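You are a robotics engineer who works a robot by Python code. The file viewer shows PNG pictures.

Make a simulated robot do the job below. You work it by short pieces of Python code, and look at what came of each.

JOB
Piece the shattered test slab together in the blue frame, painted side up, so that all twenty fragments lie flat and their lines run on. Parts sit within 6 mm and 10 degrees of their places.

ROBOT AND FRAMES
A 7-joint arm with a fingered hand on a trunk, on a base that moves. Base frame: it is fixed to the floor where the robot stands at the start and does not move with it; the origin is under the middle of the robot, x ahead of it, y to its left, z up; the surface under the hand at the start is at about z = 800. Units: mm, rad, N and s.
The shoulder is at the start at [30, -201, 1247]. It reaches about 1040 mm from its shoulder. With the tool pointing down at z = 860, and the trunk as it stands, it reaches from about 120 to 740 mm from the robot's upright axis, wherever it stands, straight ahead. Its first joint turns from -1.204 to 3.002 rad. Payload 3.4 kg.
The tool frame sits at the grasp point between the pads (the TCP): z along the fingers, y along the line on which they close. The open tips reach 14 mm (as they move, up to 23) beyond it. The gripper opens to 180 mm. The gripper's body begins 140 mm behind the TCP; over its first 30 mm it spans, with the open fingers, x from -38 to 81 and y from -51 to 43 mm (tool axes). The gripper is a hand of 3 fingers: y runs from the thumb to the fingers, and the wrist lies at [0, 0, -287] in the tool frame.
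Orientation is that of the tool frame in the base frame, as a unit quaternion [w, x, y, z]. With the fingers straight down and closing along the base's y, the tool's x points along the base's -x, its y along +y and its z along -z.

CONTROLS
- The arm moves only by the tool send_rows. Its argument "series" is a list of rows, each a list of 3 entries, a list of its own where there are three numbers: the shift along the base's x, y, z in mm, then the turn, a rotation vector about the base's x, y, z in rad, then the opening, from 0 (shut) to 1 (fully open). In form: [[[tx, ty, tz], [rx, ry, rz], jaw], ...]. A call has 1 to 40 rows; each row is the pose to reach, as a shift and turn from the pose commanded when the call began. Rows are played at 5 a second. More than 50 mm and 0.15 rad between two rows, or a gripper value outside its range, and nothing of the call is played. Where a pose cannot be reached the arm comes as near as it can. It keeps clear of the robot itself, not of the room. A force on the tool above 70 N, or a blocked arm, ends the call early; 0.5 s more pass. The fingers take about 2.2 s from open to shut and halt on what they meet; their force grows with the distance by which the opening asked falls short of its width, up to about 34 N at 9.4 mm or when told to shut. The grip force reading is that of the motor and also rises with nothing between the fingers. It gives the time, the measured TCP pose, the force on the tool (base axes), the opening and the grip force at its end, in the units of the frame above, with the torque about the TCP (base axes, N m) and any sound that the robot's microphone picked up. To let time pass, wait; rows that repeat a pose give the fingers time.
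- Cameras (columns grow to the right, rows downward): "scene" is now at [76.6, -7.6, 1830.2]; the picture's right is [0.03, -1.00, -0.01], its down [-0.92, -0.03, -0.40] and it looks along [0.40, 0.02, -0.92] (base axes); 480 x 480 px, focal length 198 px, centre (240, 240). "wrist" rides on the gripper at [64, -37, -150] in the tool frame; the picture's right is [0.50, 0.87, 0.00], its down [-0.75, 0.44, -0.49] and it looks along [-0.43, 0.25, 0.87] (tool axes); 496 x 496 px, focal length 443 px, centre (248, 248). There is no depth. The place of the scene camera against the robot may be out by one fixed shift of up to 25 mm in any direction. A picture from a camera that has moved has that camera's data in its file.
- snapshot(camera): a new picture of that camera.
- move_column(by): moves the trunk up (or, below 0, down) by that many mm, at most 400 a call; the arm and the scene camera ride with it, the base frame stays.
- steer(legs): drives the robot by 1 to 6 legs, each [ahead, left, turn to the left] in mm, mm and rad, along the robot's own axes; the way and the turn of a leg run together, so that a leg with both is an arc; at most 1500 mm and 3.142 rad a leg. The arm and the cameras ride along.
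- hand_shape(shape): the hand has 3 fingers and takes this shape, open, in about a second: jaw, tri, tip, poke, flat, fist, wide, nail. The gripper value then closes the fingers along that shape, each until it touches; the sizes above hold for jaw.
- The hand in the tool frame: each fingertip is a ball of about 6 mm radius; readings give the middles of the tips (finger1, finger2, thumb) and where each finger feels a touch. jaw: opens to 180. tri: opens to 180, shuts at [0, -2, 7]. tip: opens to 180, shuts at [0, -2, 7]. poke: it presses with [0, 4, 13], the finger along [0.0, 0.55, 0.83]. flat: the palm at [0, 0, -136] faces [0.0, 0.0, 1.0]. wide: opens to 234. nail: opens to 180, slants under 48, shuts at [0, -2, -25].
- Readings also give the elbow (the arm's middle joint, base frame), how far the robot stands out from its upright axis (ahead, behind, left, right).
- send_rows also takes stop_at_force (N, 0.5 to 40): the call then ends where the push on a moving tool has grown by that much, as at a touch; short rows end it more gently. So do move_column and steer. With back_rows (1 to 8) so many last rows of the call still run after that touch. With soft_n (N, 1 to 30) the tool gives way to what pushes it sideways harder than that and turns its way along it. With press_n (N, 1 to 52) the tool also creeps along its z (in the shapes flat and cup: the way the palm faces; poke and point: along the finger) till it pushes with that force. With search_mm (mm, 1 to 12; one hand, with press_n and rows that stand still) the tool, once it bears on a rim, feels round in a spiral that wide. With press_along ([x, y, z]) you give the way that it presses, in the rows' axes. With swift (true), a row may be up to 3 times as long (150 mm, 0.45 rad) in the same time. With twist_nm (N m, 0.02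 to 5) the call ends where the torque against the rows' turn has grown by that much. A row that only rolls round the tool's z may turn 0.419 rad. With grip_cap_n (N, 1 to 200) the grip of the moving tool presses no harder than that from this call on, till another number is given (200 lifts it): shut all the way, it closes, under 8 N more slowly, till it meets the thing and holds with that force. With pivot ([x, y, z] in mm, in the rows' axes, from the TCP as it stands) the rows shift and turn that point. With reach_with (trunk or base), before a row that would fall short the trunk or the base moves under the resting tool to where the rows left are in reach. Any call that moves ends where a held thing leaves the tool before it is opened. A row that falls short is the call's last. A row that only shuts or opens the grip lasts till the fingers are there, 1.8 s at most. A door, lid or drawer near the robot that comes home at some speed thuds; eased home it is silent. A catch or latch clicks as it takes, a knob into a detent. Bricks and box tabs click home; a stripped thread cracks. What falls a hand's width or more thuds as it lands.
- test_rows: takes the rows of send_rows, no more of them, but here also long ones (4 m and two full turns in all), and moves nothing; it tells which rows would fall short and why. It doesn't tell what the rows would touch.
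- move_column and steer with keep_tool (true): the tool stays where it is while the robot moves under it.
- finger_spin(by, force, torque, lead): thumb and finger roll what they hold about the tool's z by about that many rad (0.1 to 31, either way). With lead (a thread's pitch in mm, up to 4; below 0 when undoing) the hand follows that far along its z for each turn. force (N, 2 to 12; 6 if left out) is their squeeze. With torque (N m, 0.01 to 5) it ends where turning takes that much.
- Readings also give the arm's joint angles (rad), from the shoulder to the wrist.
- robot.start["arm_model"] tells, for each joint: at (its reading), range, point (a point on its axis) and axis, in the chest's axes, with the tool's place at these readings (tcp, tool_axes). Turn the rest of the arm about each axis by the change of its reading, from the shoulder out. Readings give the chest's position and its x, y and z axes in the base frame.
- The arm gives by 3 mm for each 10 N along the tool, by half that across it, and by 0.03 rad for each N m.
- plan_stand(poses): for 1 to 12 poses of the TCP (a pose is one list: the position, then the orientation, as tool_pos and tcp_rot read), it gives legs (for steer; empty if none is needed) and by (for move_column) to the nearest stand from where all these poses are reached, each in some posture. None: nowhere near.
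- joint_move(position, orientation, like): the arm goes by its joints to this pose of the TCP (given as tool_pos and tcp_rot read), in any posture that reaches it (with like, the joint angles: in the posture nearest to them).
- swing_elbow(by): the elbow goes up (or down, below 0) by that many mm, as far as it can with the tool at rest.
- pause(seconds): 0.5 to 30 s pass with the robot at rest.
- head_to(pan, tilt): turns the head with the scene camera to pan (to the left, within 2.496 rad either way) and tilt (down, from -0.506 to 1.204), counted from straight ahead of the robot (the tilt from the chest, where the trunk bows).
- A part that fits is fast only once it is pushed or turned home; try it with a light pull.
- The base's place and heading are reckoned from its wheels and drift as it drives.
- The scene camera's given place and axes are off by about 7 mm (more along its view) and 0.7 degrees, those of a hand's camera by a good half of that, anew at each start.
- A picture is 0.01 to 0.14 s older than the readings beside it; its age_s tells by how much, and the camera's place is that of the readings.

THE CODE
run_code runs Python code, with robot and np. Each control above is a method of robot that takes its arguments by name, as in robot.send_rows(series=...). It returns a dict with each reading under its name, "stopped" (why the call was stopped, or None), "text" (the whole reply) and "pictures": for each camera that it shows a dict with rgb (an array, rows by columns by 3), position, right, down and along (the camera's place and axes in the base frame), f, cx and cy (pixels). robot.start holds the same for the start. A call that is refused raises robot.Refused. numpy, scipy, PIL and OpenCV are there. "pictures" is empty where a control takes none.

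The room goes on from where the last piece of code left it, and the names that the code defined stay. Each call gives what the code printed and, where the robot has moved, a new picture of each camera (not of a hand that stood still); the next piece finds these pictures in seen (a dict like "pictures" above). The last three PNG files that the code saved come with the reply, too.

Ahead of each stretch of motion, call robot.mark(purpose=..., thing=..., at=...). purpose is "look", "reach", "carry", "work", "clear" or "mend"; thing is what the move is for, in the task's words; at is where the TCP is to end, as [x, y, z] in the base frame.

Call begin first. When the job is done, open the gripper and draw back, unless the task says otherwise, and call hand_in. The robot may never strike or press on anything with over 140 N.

Request:
begin()

```text
The code runs in /workdir/runs/start0.
clock: 0.0
tool_pos: [419.8, -314.5, 1035.7]
tcp_rot: [0.0, 0.0, 1.0, 0.0]
force: [-0.6, 0.9, 0.2]
moment: [-0.01, 0.04, -0.01]
finger_gap: 180.2
grip_force: 0.1
shape: jaw
fingertips: [[83.4, 48.0, 6.8], [-83.1, 47.9, 7.0], [-0.4, -96.4, 6.7]]
joint angles: [1.047, 1.14, -0.658, 1.967, -1.641, 2.019, 2.276]
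elbow: [194.3, -544.7, 1174.8]
trunk travel left (down, up): [-354.0, 188.0]
robot x, y, heading: [-0.2, -1.2, 0.003]
stands out: [520.0, 256.0, 238.0, 633.0]
chest position: [13.2, -7.0, 1247.3]
chest axes: [[0.9993, 0.0002, -0.0364], [0.0, 1.0, 0.0054], [0.0364, -0.0054, 0.9993]]
head pan, tilt: [0.03, 1.159]
at 0 s; pictures: scene, wrist
```

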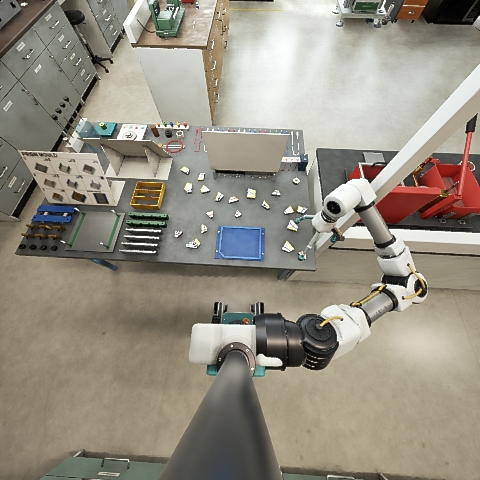

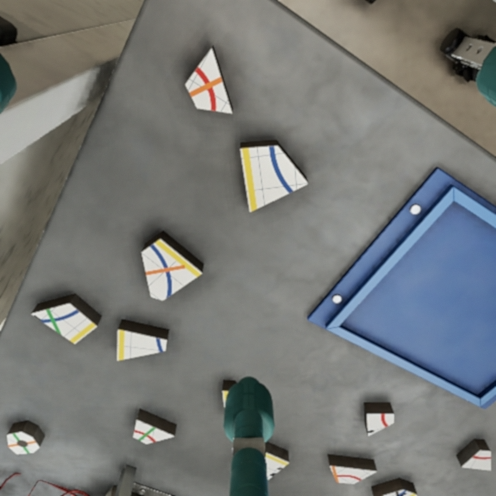

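```python
import cv2, os
from PIL import Image
print(os.getcwd())
s=robot.start
for k,v in s.items():
    if k not in('pictures',): print(k, v)
for c,p in s['pictures'].items():
    print(c,{k:(v if k!='rgb' else v.shape) for k,v in p.items()})
im=s['pictures']['scene']['rgb']
Image.fromarray(cv2.resize(im[110:290,140:340],None,fx=6,fy=6,interpolation=cv2.INTER_CUBIC)).save('a.png')
Image.fromarray(cv2.resize(s['pictures']['wrist']['rgb'],None,fx=2.5,fy=2.5,interpolation=cv2.INTER_CUBIC)).save('b.png')
print([x for x in dir(robot) if not x.startswith('_')])
```

```text
/workdir/runs/start0
stopped None
text clock: 0.0
tool_pos: [419.8, -314.5, 1035.7]
tcp_rot: [0.0, 0.0, 1.0, 0.0]
force: [-0.6, 0.9, 0.2]
moment: [-0.01, 0.04, -0.01]
finger_gap: 180.2
grip_force: 0.1
shape: jaw
fingertips: [[83.4, 48.0, 6.8], [-83.1, 47.9, 7.0], [-0.4, -96.4, 6.7]]
joint angles: [1.047, 1.14, -0.658, 1.967, -1.641, 2.019, 2.276]
elbow: [194.3, -544.7, 1174.8]
trunk travel left (down, up): [-354.0, 188.0]
robot x, y, heading: [-0.2, -1.2, 0.003]
stands out: [520.0, 256.0, 238.0, 633.0]
chest position: [13.2, -7.0, 1247.3]
chest axes: [[0.9993, 0.0002, -0.0364], [0.0, 1.0, 0.0054], [0.0364, -0.0054, 0.9993]]
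head pan, tilt: [0.03, 1.159]
clock 0.0
tool_pos [419.8, -314.5, 1035.7]
tcp_rot [0.0, 0.0, 1.0, 0.0]
force [-0.6, 0.9, 0.2]
moment [-0.01, 0.04, -0.01]
finger_gap 180.2
grip_force 0.1
shape jaw
fingertips [[83.4, 48.0, 6.8], [-83.1, 47.9, 7.0], [-0.4, -96.4, 6.7]]
joint angles [1.047, 1.14, -0.658, 1.967, -1.641, 2.019, 2.276]
elbow [194.3, -544.7, 1174.8]
trunk travel left (down, up) [-354.0, 188.0]
robot x, y, heading [-0.2, -1.2, 0.003]
stands out [520.0, 256.0, 238.0, 633.0]
chest position [13.2, -7.0, 1247.3]
chest axes [[0.9993, 0.0002, -0.0364], [0.0, 1.0, 0.0054], [0.0364, -0.0054, 0.9993]]
head pan, tilt [0.03, 1.159]
arm_model {'at': [1.0472, 1.14005, -0.65886, 1.96629, -1.64148, 2.01987, 2.27573], 'range': [[-1.15192, 2.96706], [-0.40143, 2.56563], [-2.56563, 2.56563], [0.03491, 2.51327], [-2.86234, 2.86234], [-2.00713, 2.00713], [-3.00197, 3.00197]], 'point': [[17.0, -119.4, 1.2], [17.0, -194.3, 1.6], [58.7, -299.3, -21.9], [184.4, -536.1, -63.5], [282.0, -493.0, -12.9], [400.6, -300.4, 94.7], [402.7, -301.0, 39.7]], 'axis': [[-0.0002, -1.0, 0.0054], [-0.498, -0.0045, -0.8672], [0.3618, -0.9099, -0.203], [-0.3183, -0.3253, 0.8905], [0.6692, 0.5882, 0.4541], [-0.6474, 0.7615, -0.0324], [0.0381, -0.0102, -0.9992]], 'slides': [False, False, False, False, False, False, False], 'tcp': [411.6, -303.3, -192.3], 'tool_axes': [[-0.9993, -0.0003, -0.0381], [0.0001, 0.9999, -0.0102], [0.0381, -0.0102, -0.9992]]}
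scene {'position': array([  76.6,   -7.6, 1830.2]), 'right': array([ 0.0304, -0.9995, -0.0054]), 'down': array([-0.9172, -0.0258, -0.3976]), 'along': array([ 0.3973,  0.0171, -0.9175]), 'f': 198.1, 'cx': 240.0, 'cy': 240.0, 'age_s': 0.038, 'rgb': (480, 480, 3)}
wrist {'position': array([ 356.3, -351.9, 1185.3]), 'right': array([-4.997e-01,  8.662e-01,  4.000e-04]), 'down': array([0.7545, 0.435 , 0.4915]), 'along': array([ 0.4256,  0.246 , -0.8708]), 'f': 443.0, 'cx': 248.0, 'cy': 248.0, 'age_s': 0.045, 'rgb': (496, 496, 3)}
['Refused', 'start']
at 0 s; pictures: a.png, b.png
```

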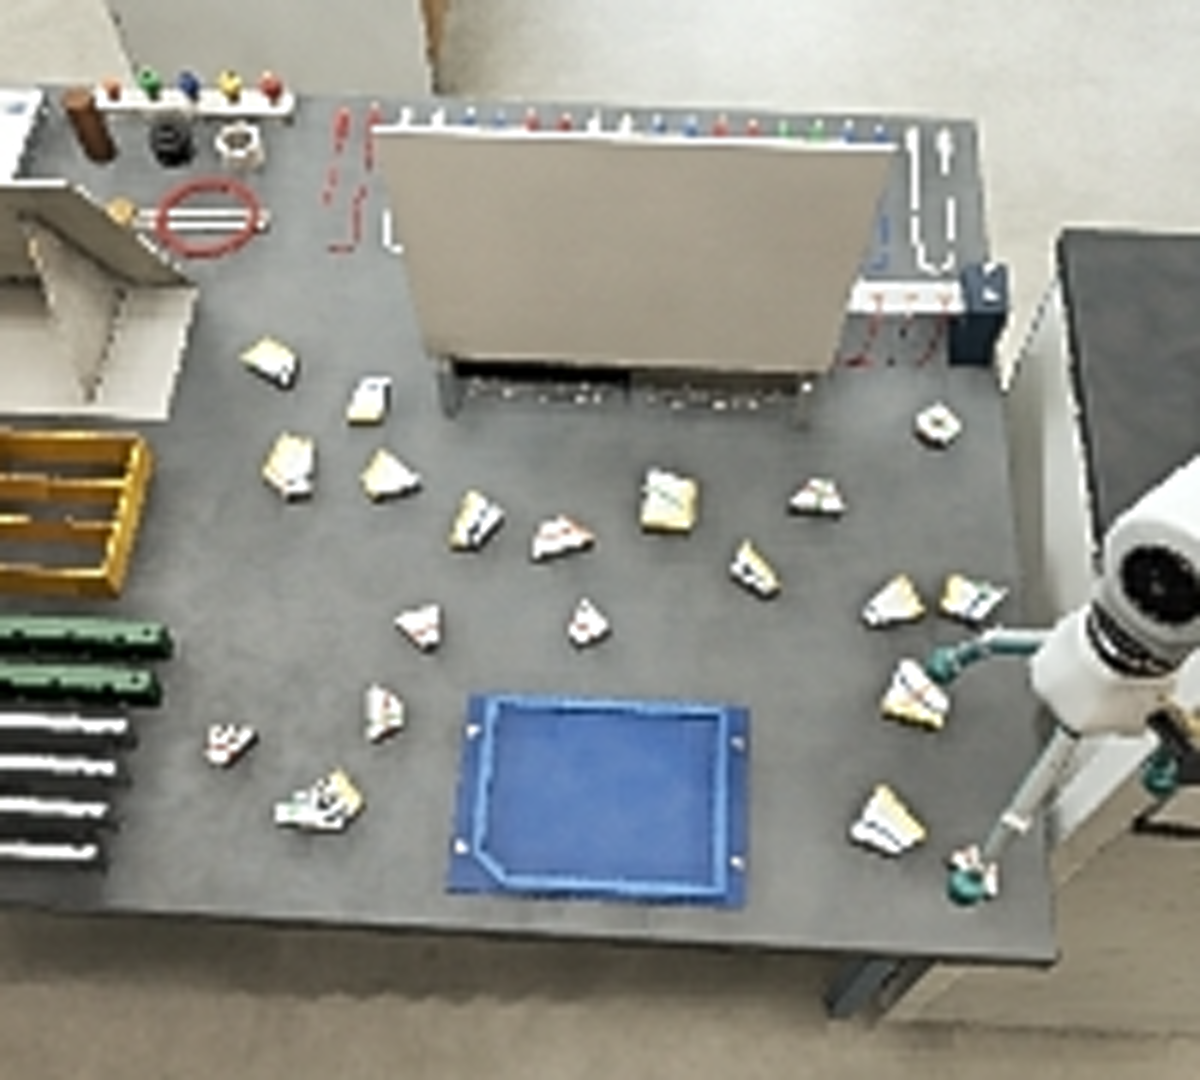

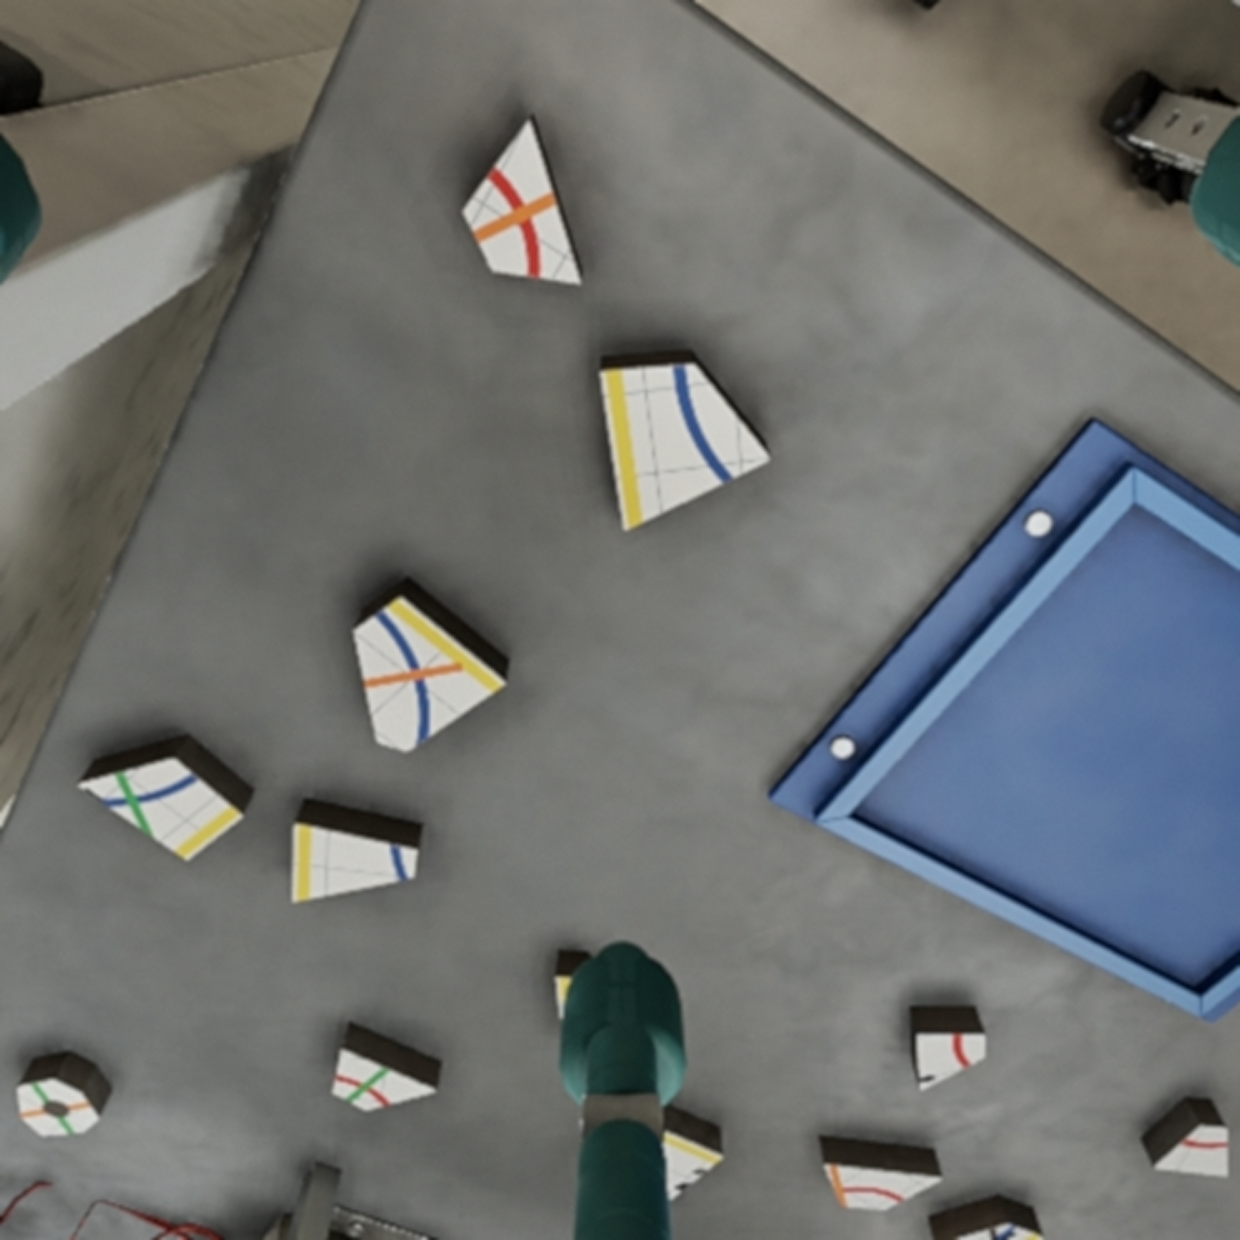

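```python
from scipy.spatial.transform import Rotation as Rot
def proj(p,P):
    P=np.asarray(P,float); d=P-p['position']
    z=d@p['along']
    return np.stack([p['cx']+p['f']*(d@p['right'])/z, p['cy']+p['f']*(d@p['down'])/z],-1)
def back(p,uv,z):
    uv=np.asarray(uv,float)
    r=p['along']+((uv[...,0:1]-p['cx'])/p['f'])*p['right']+((uv[...,1:2]-p['cy'])/p['f'])*p['down']
    t=(z-p['position'][2])/r[...,2:3]
    return p['position']+t*r
def ortho(p,x0,x1,y0,y1,z,s=2,off=0.5):
    # up = +x, left = +y
    xs=x1-(np.arange(int((x1-x0)*s))+.5)/s; ys=y1-(np.arange(int((y1-y0)*s))+.5)/s
    X,Y=np.meshgrid(xs,ys,indexing='ij')
    uv=proj(p,np.stack([X,Y,np.full_like(X,z)],-1))-off
    return cv2.remap(p['rgb'],uv[...,0].astype('f4'),uv[...,1].astype('f4'),cv2.INTER_CUBIC)
def grid(im,x0,x1,y0,y1,s,step=50):
    im=im.copy()
    for x in np.arange(np.ceil(x0/step)*step,x1,step):
        r=int((x1-x)*s); cv2.line(im,(0,r),(12,r),(255,255,0),1); cv2.putText(im,str(int(x)),(14,r+4),0,0.4,(255,255,0),1)
    for y in np.arange(np.ceil(y0/step)*step,y1,step):
        c=int((y1-y)*s); cv2.line(im,(c,0),(c,12),(255,255,0),1); cv2.putText(im,str(int(y)),(c-12,24),0,0.4,(255,255,0),1)
    return im
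S0=s['pictures']['scene']; W0=s['pictures']['wrist']
b=(280,900,-460,400)
Image.fromarray(grid(ortho(S0,*b,815,1.5),*b,1.5)).save('a.png')
Image.fromarray(grid(ortho(W0,*b,815,1.5),*b,1.5)).save('b.png')
```

```text
at 0 s; pictures: a.png, b.png
```

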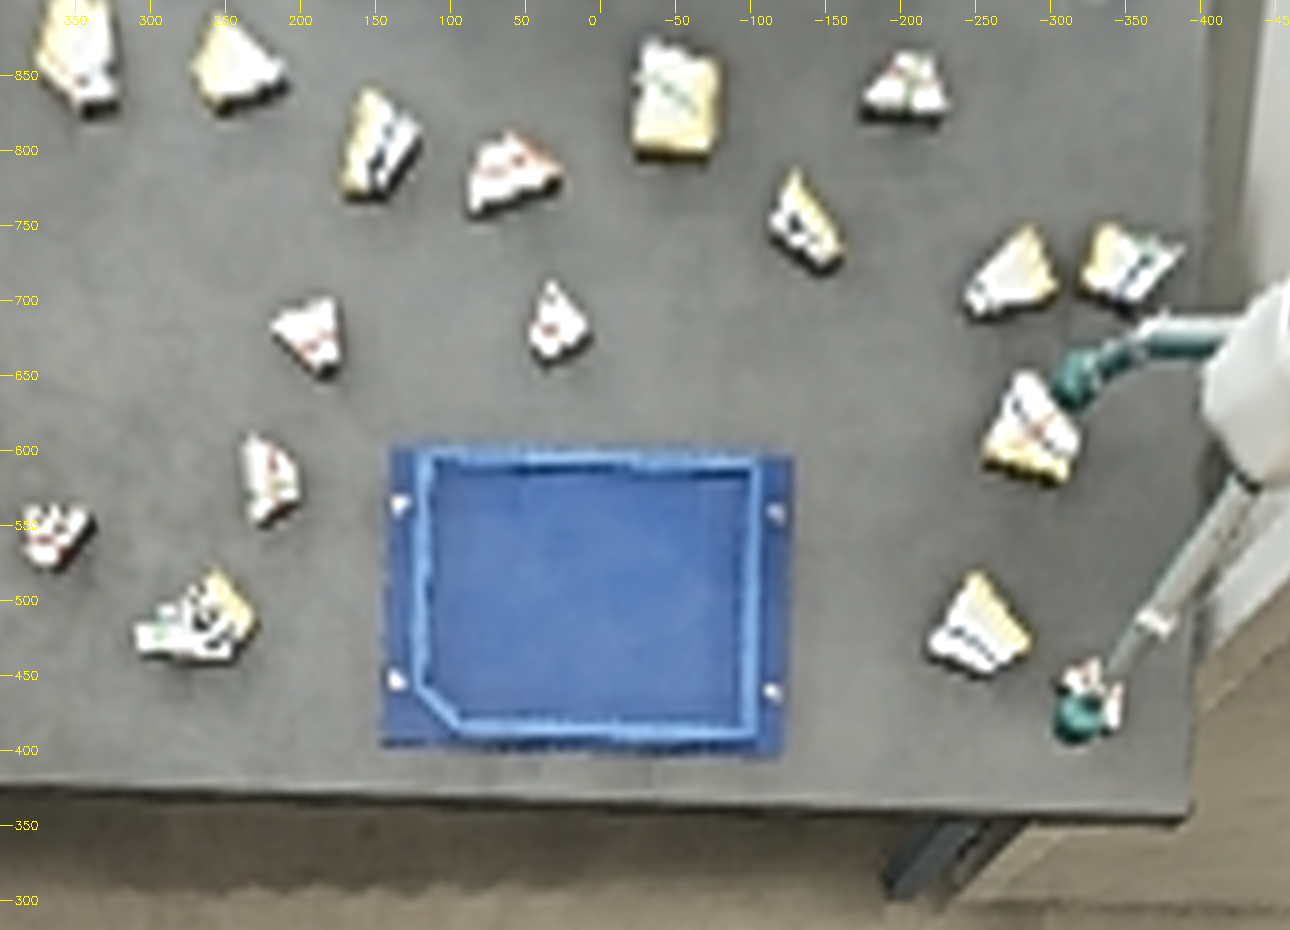

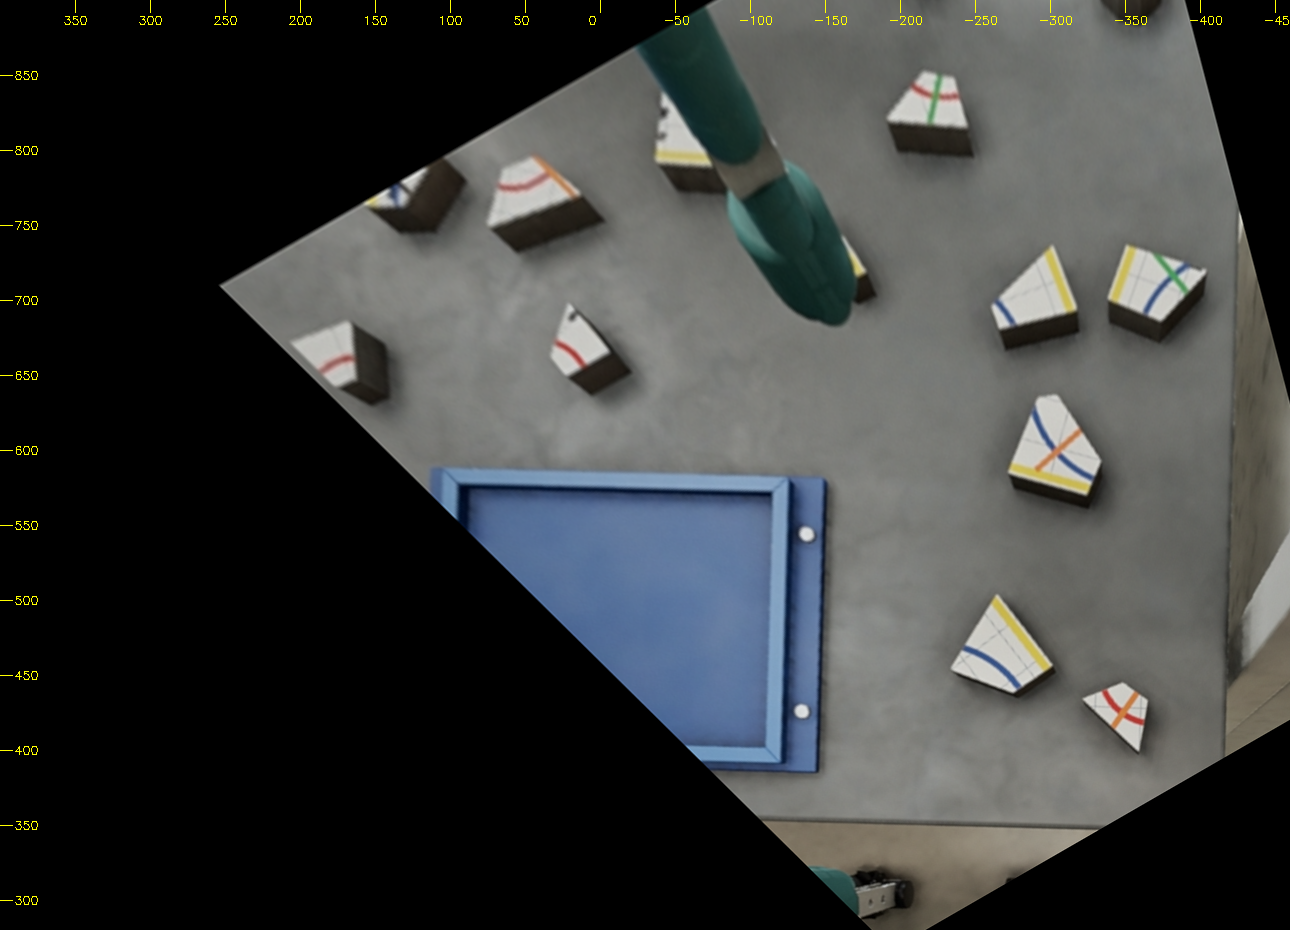

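```python
px=[(270,360),(370,400),(290,465),(390,475),(475,520),(560,537),(668,500),(755,570),(818,497),(937,424),(893,603),(972,598),(915,695),(887,820),(972,872),(587,625),(420,625),(383,712),(228,743),(320,803)]
P0=back(S0,np.array(px)/6+[140,110],818)+[-16,-22,0]
for i,p in enumerate(P0): print(i+1,p.round())
Qd=[0,0,1,0]
for i in (0,1,2,3,4,6,9,18):
    r=robot.plan_stand(poses=[[list(P0[i]),Qd]]); print(i+1,r['text'] if isinstance(r,dict) else r)
r=robot.plan_stand(poses=[[list(P0[i]),Qd] for i in (0,1,2,9,11,14,18,19)]+[[[420,-100,820],Qd],[[420,100,820],Qd]]);print(r)
print('board', back(S0,[[140+430/6,110+355/6],[140+830/6,110+370/6]],830), back(S0,[[140+375/6,110+130/6],[140+895/6,110+147/6]],1050))
print('base', back(S0,[[218,303],[258,303]],100))
Image.fromarray(cv2.resize(S0['rgb'],None,fx=2.6,fy=2.6,interpolation=cv2.INTER_CUBIC)).save('a.png')
```

```text
1 [991. 367. 818.]
2 [939. 251. 818.]
3 [850. 326. 818.]
4 [840. 219. 818.]
5 [786. 126. 818.]
6 [767.  38. 818.]
7 [816. -71. 818.]
8 [ 733. -159.  818.]
9 [ 824. -226.  818.]
10 [ 922. -357.  818.]
11 [ 698. -295.  818.]
12 [ 706. -374.  818.]
13 [ 596. -309.  818.]
14 [ 466. -274.  818.]
15 [ 418. -347.  818.]
16 [665.   7. 818.]
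17 [660. 172. 818.]
18 [564. 198. 818.]
19 [527. 341. 818.]
20 [469. 247. 818.]
Traceback (most recent call last):
  File "code3", line 7, in <module>
    r=robot.plan_stand(poses=[[list(P0[i]),Qd]]); print(i+1,r['text'] if isinstance(r,dict) else r)
Refused: a pose must be a list of 7 entries
at 0 s; pictures: none, as the robot has not moved
```

```python
def pose7(p,q=Qd): return [float(x) for x in p]+[float(x) for x in q]
for i in (0,1,2,3,4,6,9,18):
    r=robot.plan_stand(poses=[pose7(P0[i])]); print(i+1,r['text'] if isinstance(r,dict) else r)
r=robot.plan_stand(poses=[pose7(P0[i]) for i in (0,1,2,9,11,14,18,19)]+[pose7([420,-100,820]),pose7([420,100,820])]);print(r)
print('board', back(S0,[[140+430/6,110+355/6],[140+830/6,110+370/6]],830), back(S0,[[140+375/6,110+130/6],[140+895/6,110+147/6]],1050))
print('base', back(S0,[[218,303],[258,303]],100))
Image.fromarray(cv2.resize(S0['rgb'],None,fx=2.6,fy=2.6,interpolation=cv2.INTER_CUBIC)).save('a.png')
```

```text
1 legs: [[300.0, 450.0, 0.0]]
by: -200.0
2 legs: [[300.0, 225.0, 0.0]]
by: -200.0
3 legs: [[225.0, 225.0, 0.0]]
by: -200.0
4 legs: [[225.0, 225.0, 0.0]]
by: -100.0
5 legs: [[225.0, 75.0, 0.0]]
by: 0.0
7 legs: [[225.0, 0.0, 0.0]]
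by: 0.0
10 legs: [[225.0, -75.0, 0.0]]
by: -200.0
19 legs: [[150.0, 75.0, 0.0]]
by: 0.0
{'stopped': None, 'text': 'legs: None\nby: None', 'legs': None, 'by': None, 'pictures': {}}
board [[1007.51960729  210.99223424  830.        ]
 [ 997.65586814 -221.88608416  830.        ]] [[1073.41306577  238.40115577 1050.        ]
 [1062.26609837 -247.28576745 1050.        ]]
base [[ 246.13807366  191.22343944  100.        ]
 [ 256.12973871 -143.31219077  100.        ]]
at 0 s; pictures: scene, wrist, a.png
```

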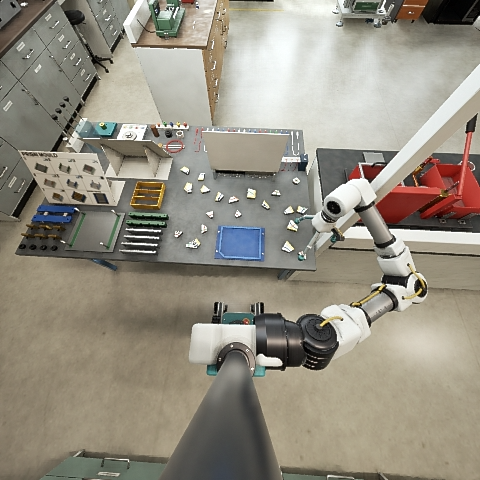

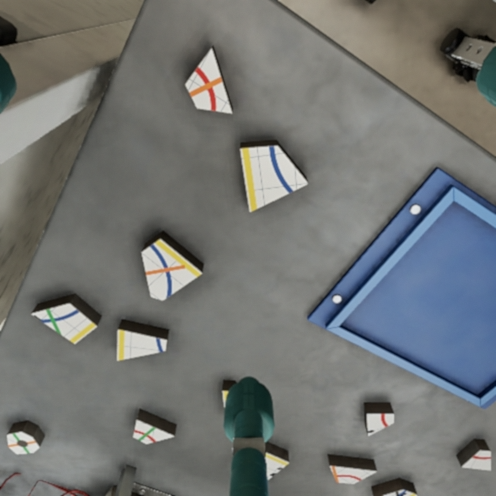

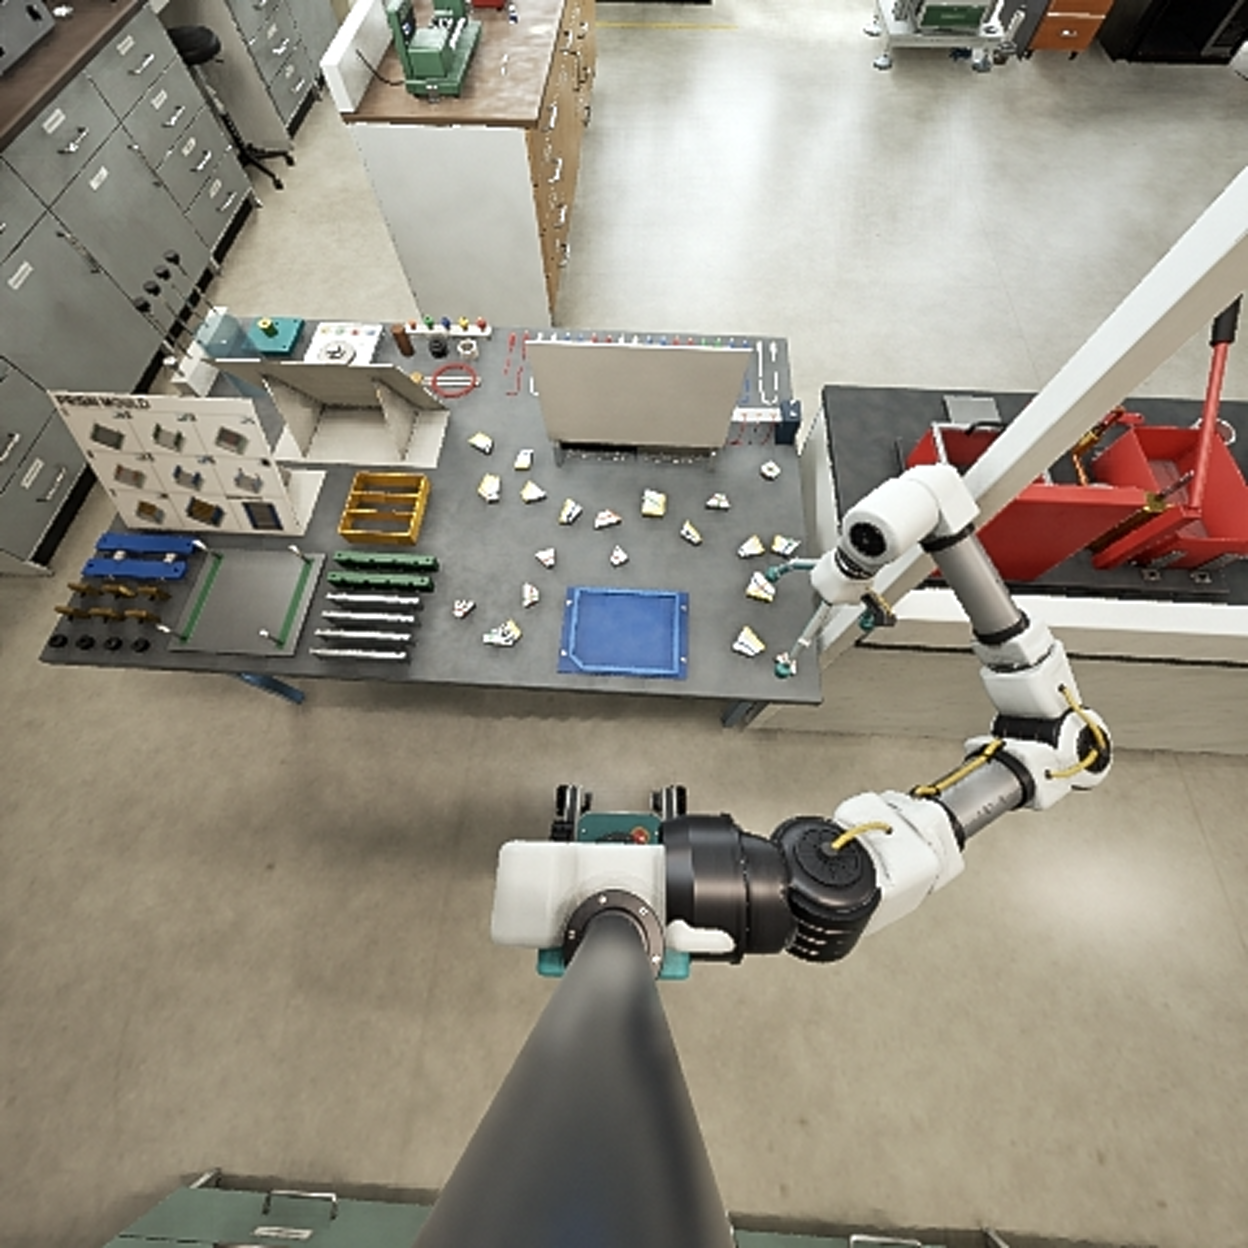

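```python
print('post foot',back(S0,np.array([[750,722],[790,700]])/2.6,0))
print('post wrist', back(W0,np.array([[295,150],[270,235]])/2.5,0))
AM=s['arm_model']; q0=np.array(AM['at']); RNG=np.array(AM['range']); PT=np.array(AM['point']); AX=np.array(AM['axis']); AX/=np.linalg.norm(AX,axis=1)[:,None]
T0=np.array(AM['tcp']); R0=np.array(AM['tool_axes']).T
u,_,vt=np.linalg.svd(R0); R0=u@vt
def rod(a,t):
    K=np.array([[0,-a[2],a[1]],[a[2],0,-a[0]],[-a[1],a[0],0]]); return np.eye(3)+np.sin(t)*K+(1-np.cos(t))*K@K
def fk(q):
    R=np.eye(3); t=np.zeros(3); pts=[];axs=[]
    for i in range(7):
        pts.append(R@PT[i]+t); axs.append(R@AX[i])
        Ri=rod(AX[i],q[i]-q0[i]); t=R@(PT[i]-Ri@PT[i])+t; R=R@Ri
    return R@T0+t,R@R0,np.array(pts),np.array(axs)
def Rdown(yaw): return rod([0,0,1],yaw)@np.diag([-1.,1,-1])
def ik(p,R,qi,it=60,free7=False):
    q=qi.copy(); lo=RNG[:,0]+.05; hi=RNG[:,1]-.05
    if free7: lo=lo.copy();hi=hi.copy();lo[6]=-99;hi[6]=99
    for k in range(it):
        t,Rt,pts,axs=fk(q)
        e=np.r_[(p-t)/300,Rot.from_matrix(R@Rt.T).as_rotvec()]
        if np.linalg.norm(e)<1e-3: break
        J=np.vstack([np.cross(axs,t-pts).T/300,axs.T])
        w=np.ones(7)
        for _ in range(3):
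            Jw=J*w; dq=w*(Jw.T@np.linalg.solve(Jw@Jw.T+1e-3*np.eye(6),e))
            bad=((q+dq<lo)&(q<=lo+1e-6))|((q+dq>hi)&(q>=hi-1e-6))
            if not bad.any(): break
            w[bad]=0
        dq*=min(1,0.3/np.abs(dq).max()) if np.abs(dq).max()>0 else 1
        q=np.clip(q+dq,lo,hi)
    return q,np.linalg.norm(e),pts
CH=np.array(s['chest position']); CA=np.array(s['chest axes']).T
def chest(bx,by,th,dz): 
    Rz=rod([0,0,1],th); return np.array([bx,by,dz])+Rz@CH, Rz@CA
FR=[[420,-100,825],[420,60,825],[560,-100,825],[560,80,825],[420,-100,880],[420,60,880]]
def stand(bx,by,th,dz):
    c,A=chest(bx,by,th,dz); ok=[];el=[]
    for p in list(P0)+FR:
        q,e,pts=ik(A.T@(np.array(p)-c),A.T@Rdown(th),q0,free7=True)
        ok.append(e<5e-3 and q[3]>0.45); el.append(c+A@pts[3])
    return ok,np.array(el)
for st in [(150,250,0,0),(180,250,0,0),(180,100,0,0),(150,100,.5,0),(170,0,.6,0),(170,-100,.8,0),(170,300,.5,0),(170,400,.5,0),(170,350,.7,0),(170,350,.7,-100),(170,150,.8,50)]:
    ok,el=stand(*st); print(st,'miss',[i+1 for i in range(26) if not ok[i]],'elbow ymin',el[np.argmin(el[:,1])].round(),'zmin',el[:,2].min().round())
```

```text
post foot [[ 500.29446713 -435.15249844    0.        ]
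 [ 585.21052792 -585.6049229     0.        ]]
post wrist [[ 633.04723461 -563.5901031     0.        ]
 [ 721.78406982 -555.51487062    0.        ]]
(150, 250, 0, 0) miss [1, 2, 3, 10] elbow ymin [ 198. -337. 1261.] zmin 1007.0
(180, 250, 0, 0) miss [1, 2, 10, 26] elbow ymin [ 217. -335. 1288.] zmin 1000.0
(180, 100, 0, 0) miss [1, 2, 3, 10, 25] elbow ymin [ 227. -487. 1263.] zmin 997.0
(150, 100, 0.5, 0) miss [1, 2, 10, 21, 22, 25, 26] elbow ymin [ 376. -415. 1365.] zmin 1016.0
(170, 0, 0.6, 0) miss [1, 2, 3, 14, 21, 25] elbow ymin [ 319. -531. 1305.] zmin 1019.0
(170, -100, 0.8, 0) miss [1, 2, 3, 14, 15, 21, 25] elbow ymin [ 319. -589. 1355.] zmin 1016.0
(170, 300, 0.5, 0) miss [1, 10, 22, 26] elbow ymin [ 326. -238. 1329.] zmin 1045.0
(170, 400, 0.5, 0) miss [10, 12, 20, 26] elbow ymin [ 335. -144. 1286.] zmin 1103.0
(170, 350, 0.7, 0) miss [10, 20, 22, 25, 26] elbow ymin [ 321. -169. 1286.] zmin 1127.0
(170, 350, 0.7, -100) miss [10, 20, 21, 22, 23, 25, 26] elbow ymin [ 261. -165. 1129.] zmin 1060.0
(170, 150, 0.8, 50) miss [1, 15, 21, 22, 25, 26] elbow ymin [ 304. -351. 1342.] zmin 1077.0
at 0 s; pictures: none, as the robot has not moved
```

```python
LOG=[]
def keep(r,tag):
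    d={k:v for k,v in r.items() if k not in('pictures',)}; d['tag']=tag
    if 'wrist' in r['pictures']: d['w']=r['pictures']['wrist']
    if 'scene' in r['pictures']: d['s']=r['pictures']['scene']
    LOG.append(d); return d
keep(s,'start')
robot.mark(purpose='look',thing='fragments of the slab',at=[570,-65,1035])
r=robot.steer(legs=[[150,250,0]]); print(r['text'], list(r['pictures']))
d=keep(r,'drive1')
```

```text
clock: 2.6
tool_pos: [568.6, -70.4, 1036.0]
tcp_rot: [-0.001, 0.002, 1.0, 0.001]
force: [-0.1, -0.4, 1.0]
moment: [-0.02, 0.01, 0.02]
finger_gap: 180.2
grip_force: 0.1
shape: jaw
fingertips: [[83.4, 48.0, 6.8], [-83.1, 47.9, 7.0], [-0.4, -96.4, 6.7]]
joint angles: [1.047, 1.14, -0.658, 1.965, -1.641, 2.021, 2.274]
elbow: [344.2, -298.6, 1176.0]
trunk travel left (down, up): [-354.0, 188.0]
robot x, y, heading: [151.6, 244.1, -0.006]
stands out: [521.0, 270.0, 255.0, 633.0]
chest position: [163.1, 239.3, 1247.5]
chest axes: [[0.9993, -0.0044, -0.0365], [0.0046, 1.0, 0.0053], [0.0365, -0.0054, 0.9993]]
head pan, tilt: [0.03, 1.159] []
at 3 s; pictures: scene, wrist
```

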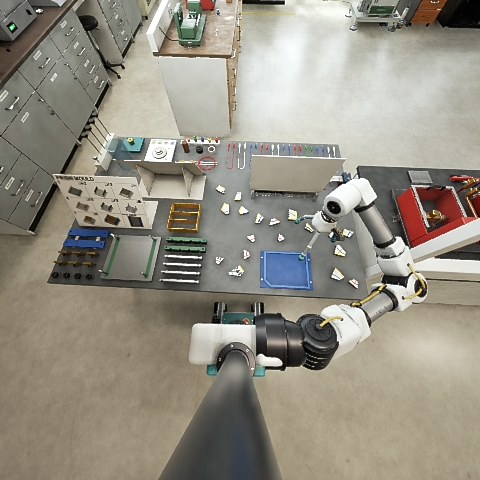

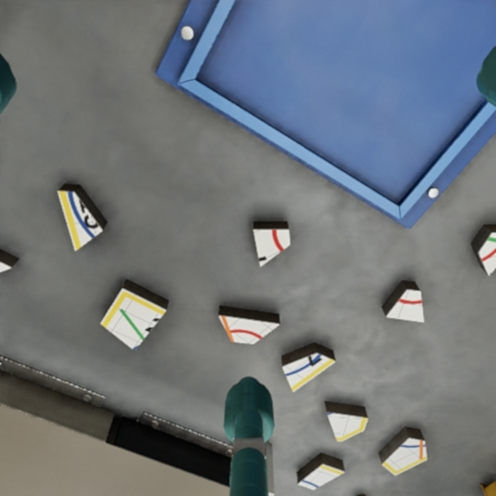

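```python
keep({**r,'pictures':seen},'drive1p')
def Rq(q): return Rot.from_quat([q[1],q[2],q[3],q[0]]).as_matrix()
class St: pass
C=St(); C.p=np.array(r['tool_pos']); C.R=Rq(r['tcp_rot']); C.jaw=1.0; C.last=r
def yaw_of(R): return np.arctan2(-R[0,1],R[1,1])
def mkrows(ps,Rs,js):
    return [[[float(x) for x in p-C.p],[float(x) for x in Rot.from_matrix(R@C.R.T).as_rotvec()],float(np.clip(j,0,1))] for p,R,j in zip(ps,Rs,js)]
def play(ps,Rs,js,tag='',**kw):
    rows=mkrows(ps,Rs,js)
    r=robot.send_rows(series=rows,**kw)
    C.last=r
    if r['stopped'] is None and 'press_n' not in kw:
        C.p=np.array(ps[-1],float); C.R=Rs[-1]
    else:
        C.p=np.array(r['tool_pos']); C.R=Rq(r['tcp_rot'])
    C.jaw=js[-1]
    return keep(r,tag)
def ease(n):
    t=np.arange(1,n+1)/n; return 0.5*t+0.5*(3*t*t-2*t**3)
def line(p1,yaw1,jaw1=None,vmax=38,wmax=0.115,n=None):
    p1=np.array(p1,float); y0=C.yaw; jaw1=C.jaw if jaw1 is None else jaw1
    n=n or int(max(2,np.ceil(np.linalg.norm(p1-C.p)/vmax),np.ceil(abs(yaw1-y0)/wmax)))
    e=ease(n)
    return [C.p+(p1-C.p)*t for t in e],[Rdown(y0+(yaw1-y0)*t) for t in e],[C.jaw+(jaw1-C.jaw)*t for t in e]
def brief(d): print(d['tag'],'stop',d['stopped'],'pos',d['tool_pos'],'rot',d['tcp_rot'],'F',d['force'],'gap',d['finger_gap'],'gf',d['grip_force'],'q',d['joint angles'],'elb',d['elbow'],'t',d['clock'])
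C.yaw=yaw_of(C.R)
L=line([775,165,1000],0.0)
print(robot.test_rows(series=mkrows(*L))['text'])
robot.mark(purpose='look',thing='far fragments',at=[775,165,1000])
d=play(*L,tag='look2'); C.yaw=0.0; brief(d); print(d.keys()); print(d['text'])
```

```text
every row is in reach
fingertips at the last pose, as now bent (base frame): [[691.0, 214.0, 994.0], [857.0, 214.0, 994.0], [774.0, 70.0, 994.0]]
look2 stop None pos [772.0, 167.0, 1001.6] rot [-0.001, 0.002, 1.0, 0.001] F [0.6, -0.2, -0.2] gap 180.2 gf 0.1 q [1.52, 0.443, -1.286, 1.234, -1.731, 1.777, 2.334] elb [538.2, -95.0, 1224.0] t 5.5
dict_keys(['stopped', 'text', 'clock', 'tool_pos', 'tcp_rot', 'force', 'moment', 'finger_gap', 'grip_force', 'shape', 'fingertips', 'joint angles', 'elbow', "joints allow a turn about the tool's z of", 'trunk travel left (down, up)', 'robot x, y, heading', 'stands out', 'chest position', 'chest axes', 'head pan, tilt', 'tag'])
clock: 5.5
tool_pos: [772.0, 167.0, 1001.6]
tcp_rot: [-0.001, 0.002, 1.0, 0.001]
force: [0.6, -0.2, -0.2]
moment: [0.02, 0.04, 0.03]
finger_gap: 180.2
grip_force: 0.1
shape: jaw
fingertips: [[83.4, 48.0, 6.8], [-83.1, 47.9, 7.0], [-0.4, -96.4, 6.7]]
joint angles: [1.52, 0.443, -1.286, 1.234, -1.731, 1.777, 2.334]
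elbow: [538.2, -95.0, 1224.0]
joints allow a turn about the tool's z of: [0.698, -5.236]
trunk travel left (down, up): [-354.0, 188.0]
robot x, y, heading: [151.6, 243.6, -0.006]
stands out: [722.0, 267.0, 256.0, 425.0]
chest position: [163.8, 242.5, 1246.0]
chest axes: [[0.9993, -0.0045, -0.0384], [0.0046, 1.0, 0.0031], [0.0384, -0.0033, 0.9993]]
head pan, tilt: [0.03, 1.159]
at 6 s; pictures: scene, wrist
```

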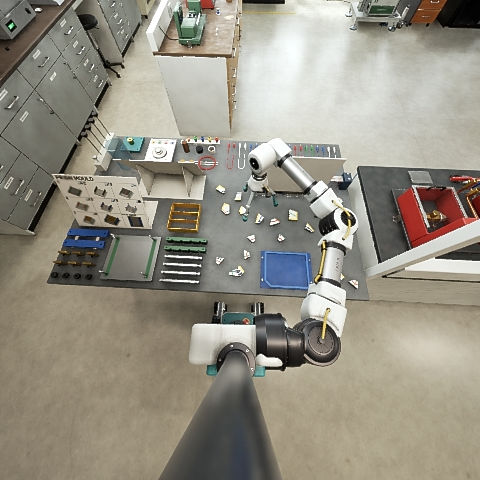

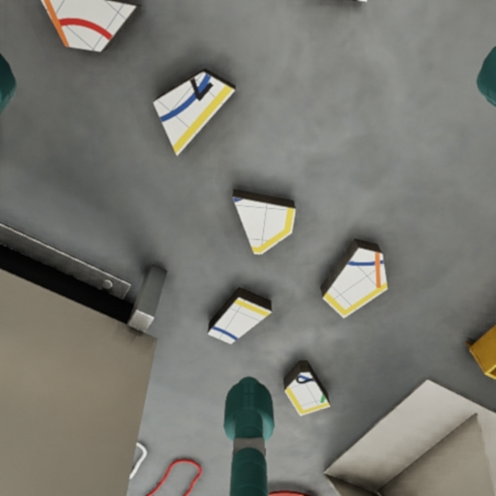

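```python
L=line([590,130,1000],1.95)
print(robot.test_rows(series=mkrows(*L))['text'])
robot.mark(purpose='look',thing='near-left fragments and blue frame',at=[590,130,1000])
d=play(*L,tag='look3'); C.yaw=1.95; brief(d)
LOG[-2]['w']=seen['wrist']; LOG[-2]['s']=seen['scene']
print([ (x['tag'],'w' in x) for x in LOG])
```

```text
every row is in reach
fingertips at the last pose, as now bent (base frame): [[575.0, 36.0, 994.0], [513.0, 190.0, 994.0], [678.0, 166.0, 994.0]]
look3 stop None pos [589.9, 132.3, 1001.7] rot [-0.002, 0.827, -0.562, 0.0] F [-0.5, 0.3, 0.1] gap 180.2 gf 0.0 q [1.478, 0.75, -1.295, 1.937, -1.597, 1.778, 0.787] elb [479.7, -195.1, 1217.9] t 9.4
[('start', True), ('drive1', False), ('drive1p', True), ('look2', True), ('look3', False)]
at 9 s; pictures: scene, wrist
```

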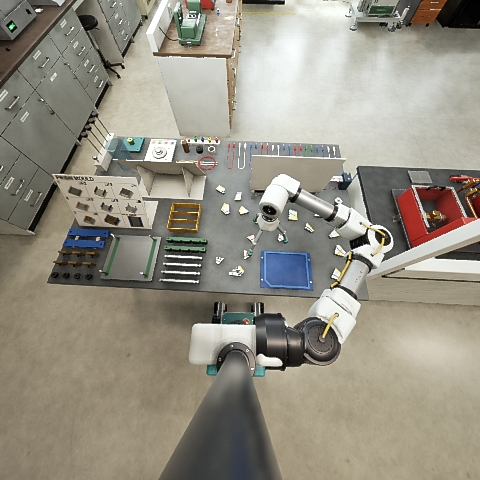

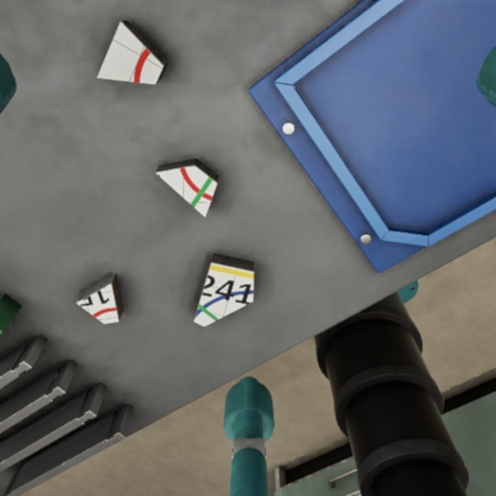

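```python
LOG[-1]['w']=seen['wrist']; LOG[-1]['s']=seen['scene']
V=[d for d in LOG if 'w' in d]
best={1:2,2:2,3:2,4:2,5:2,6:1,7:1,8:1,9:0,10:0,11:0,12:0,13:0,14:0,15:0,16:1,17:3,18:3,19:3,20:3}
tiles=[]
for i in range(1,21):
    p=P0[i-1]; im=ortho(V[best[i]]['w'],p[0]-50,p[0]+50,p[1]-50,p[1]+50,818,3)
    cv2.putText(im,str(i),(5,25),0,0.9,(255,255,0),2); tiles.append(im)
Image.fromarray(np.vstack([np.hstack(tiles[k*5:k*5+5]) for k in range(4)])).save('a.png')
b=(380,620,-170,160)
Image.fromarray(np.vstack([np.hstack([grid(ortho(V[k]['w'],*b,812,2.2),*b,2.2) for k in ks]) for ks in ((0,1),(3,2))])).save('b.png')
```

```text
at 9 s; pictures: a.png, b.png
```

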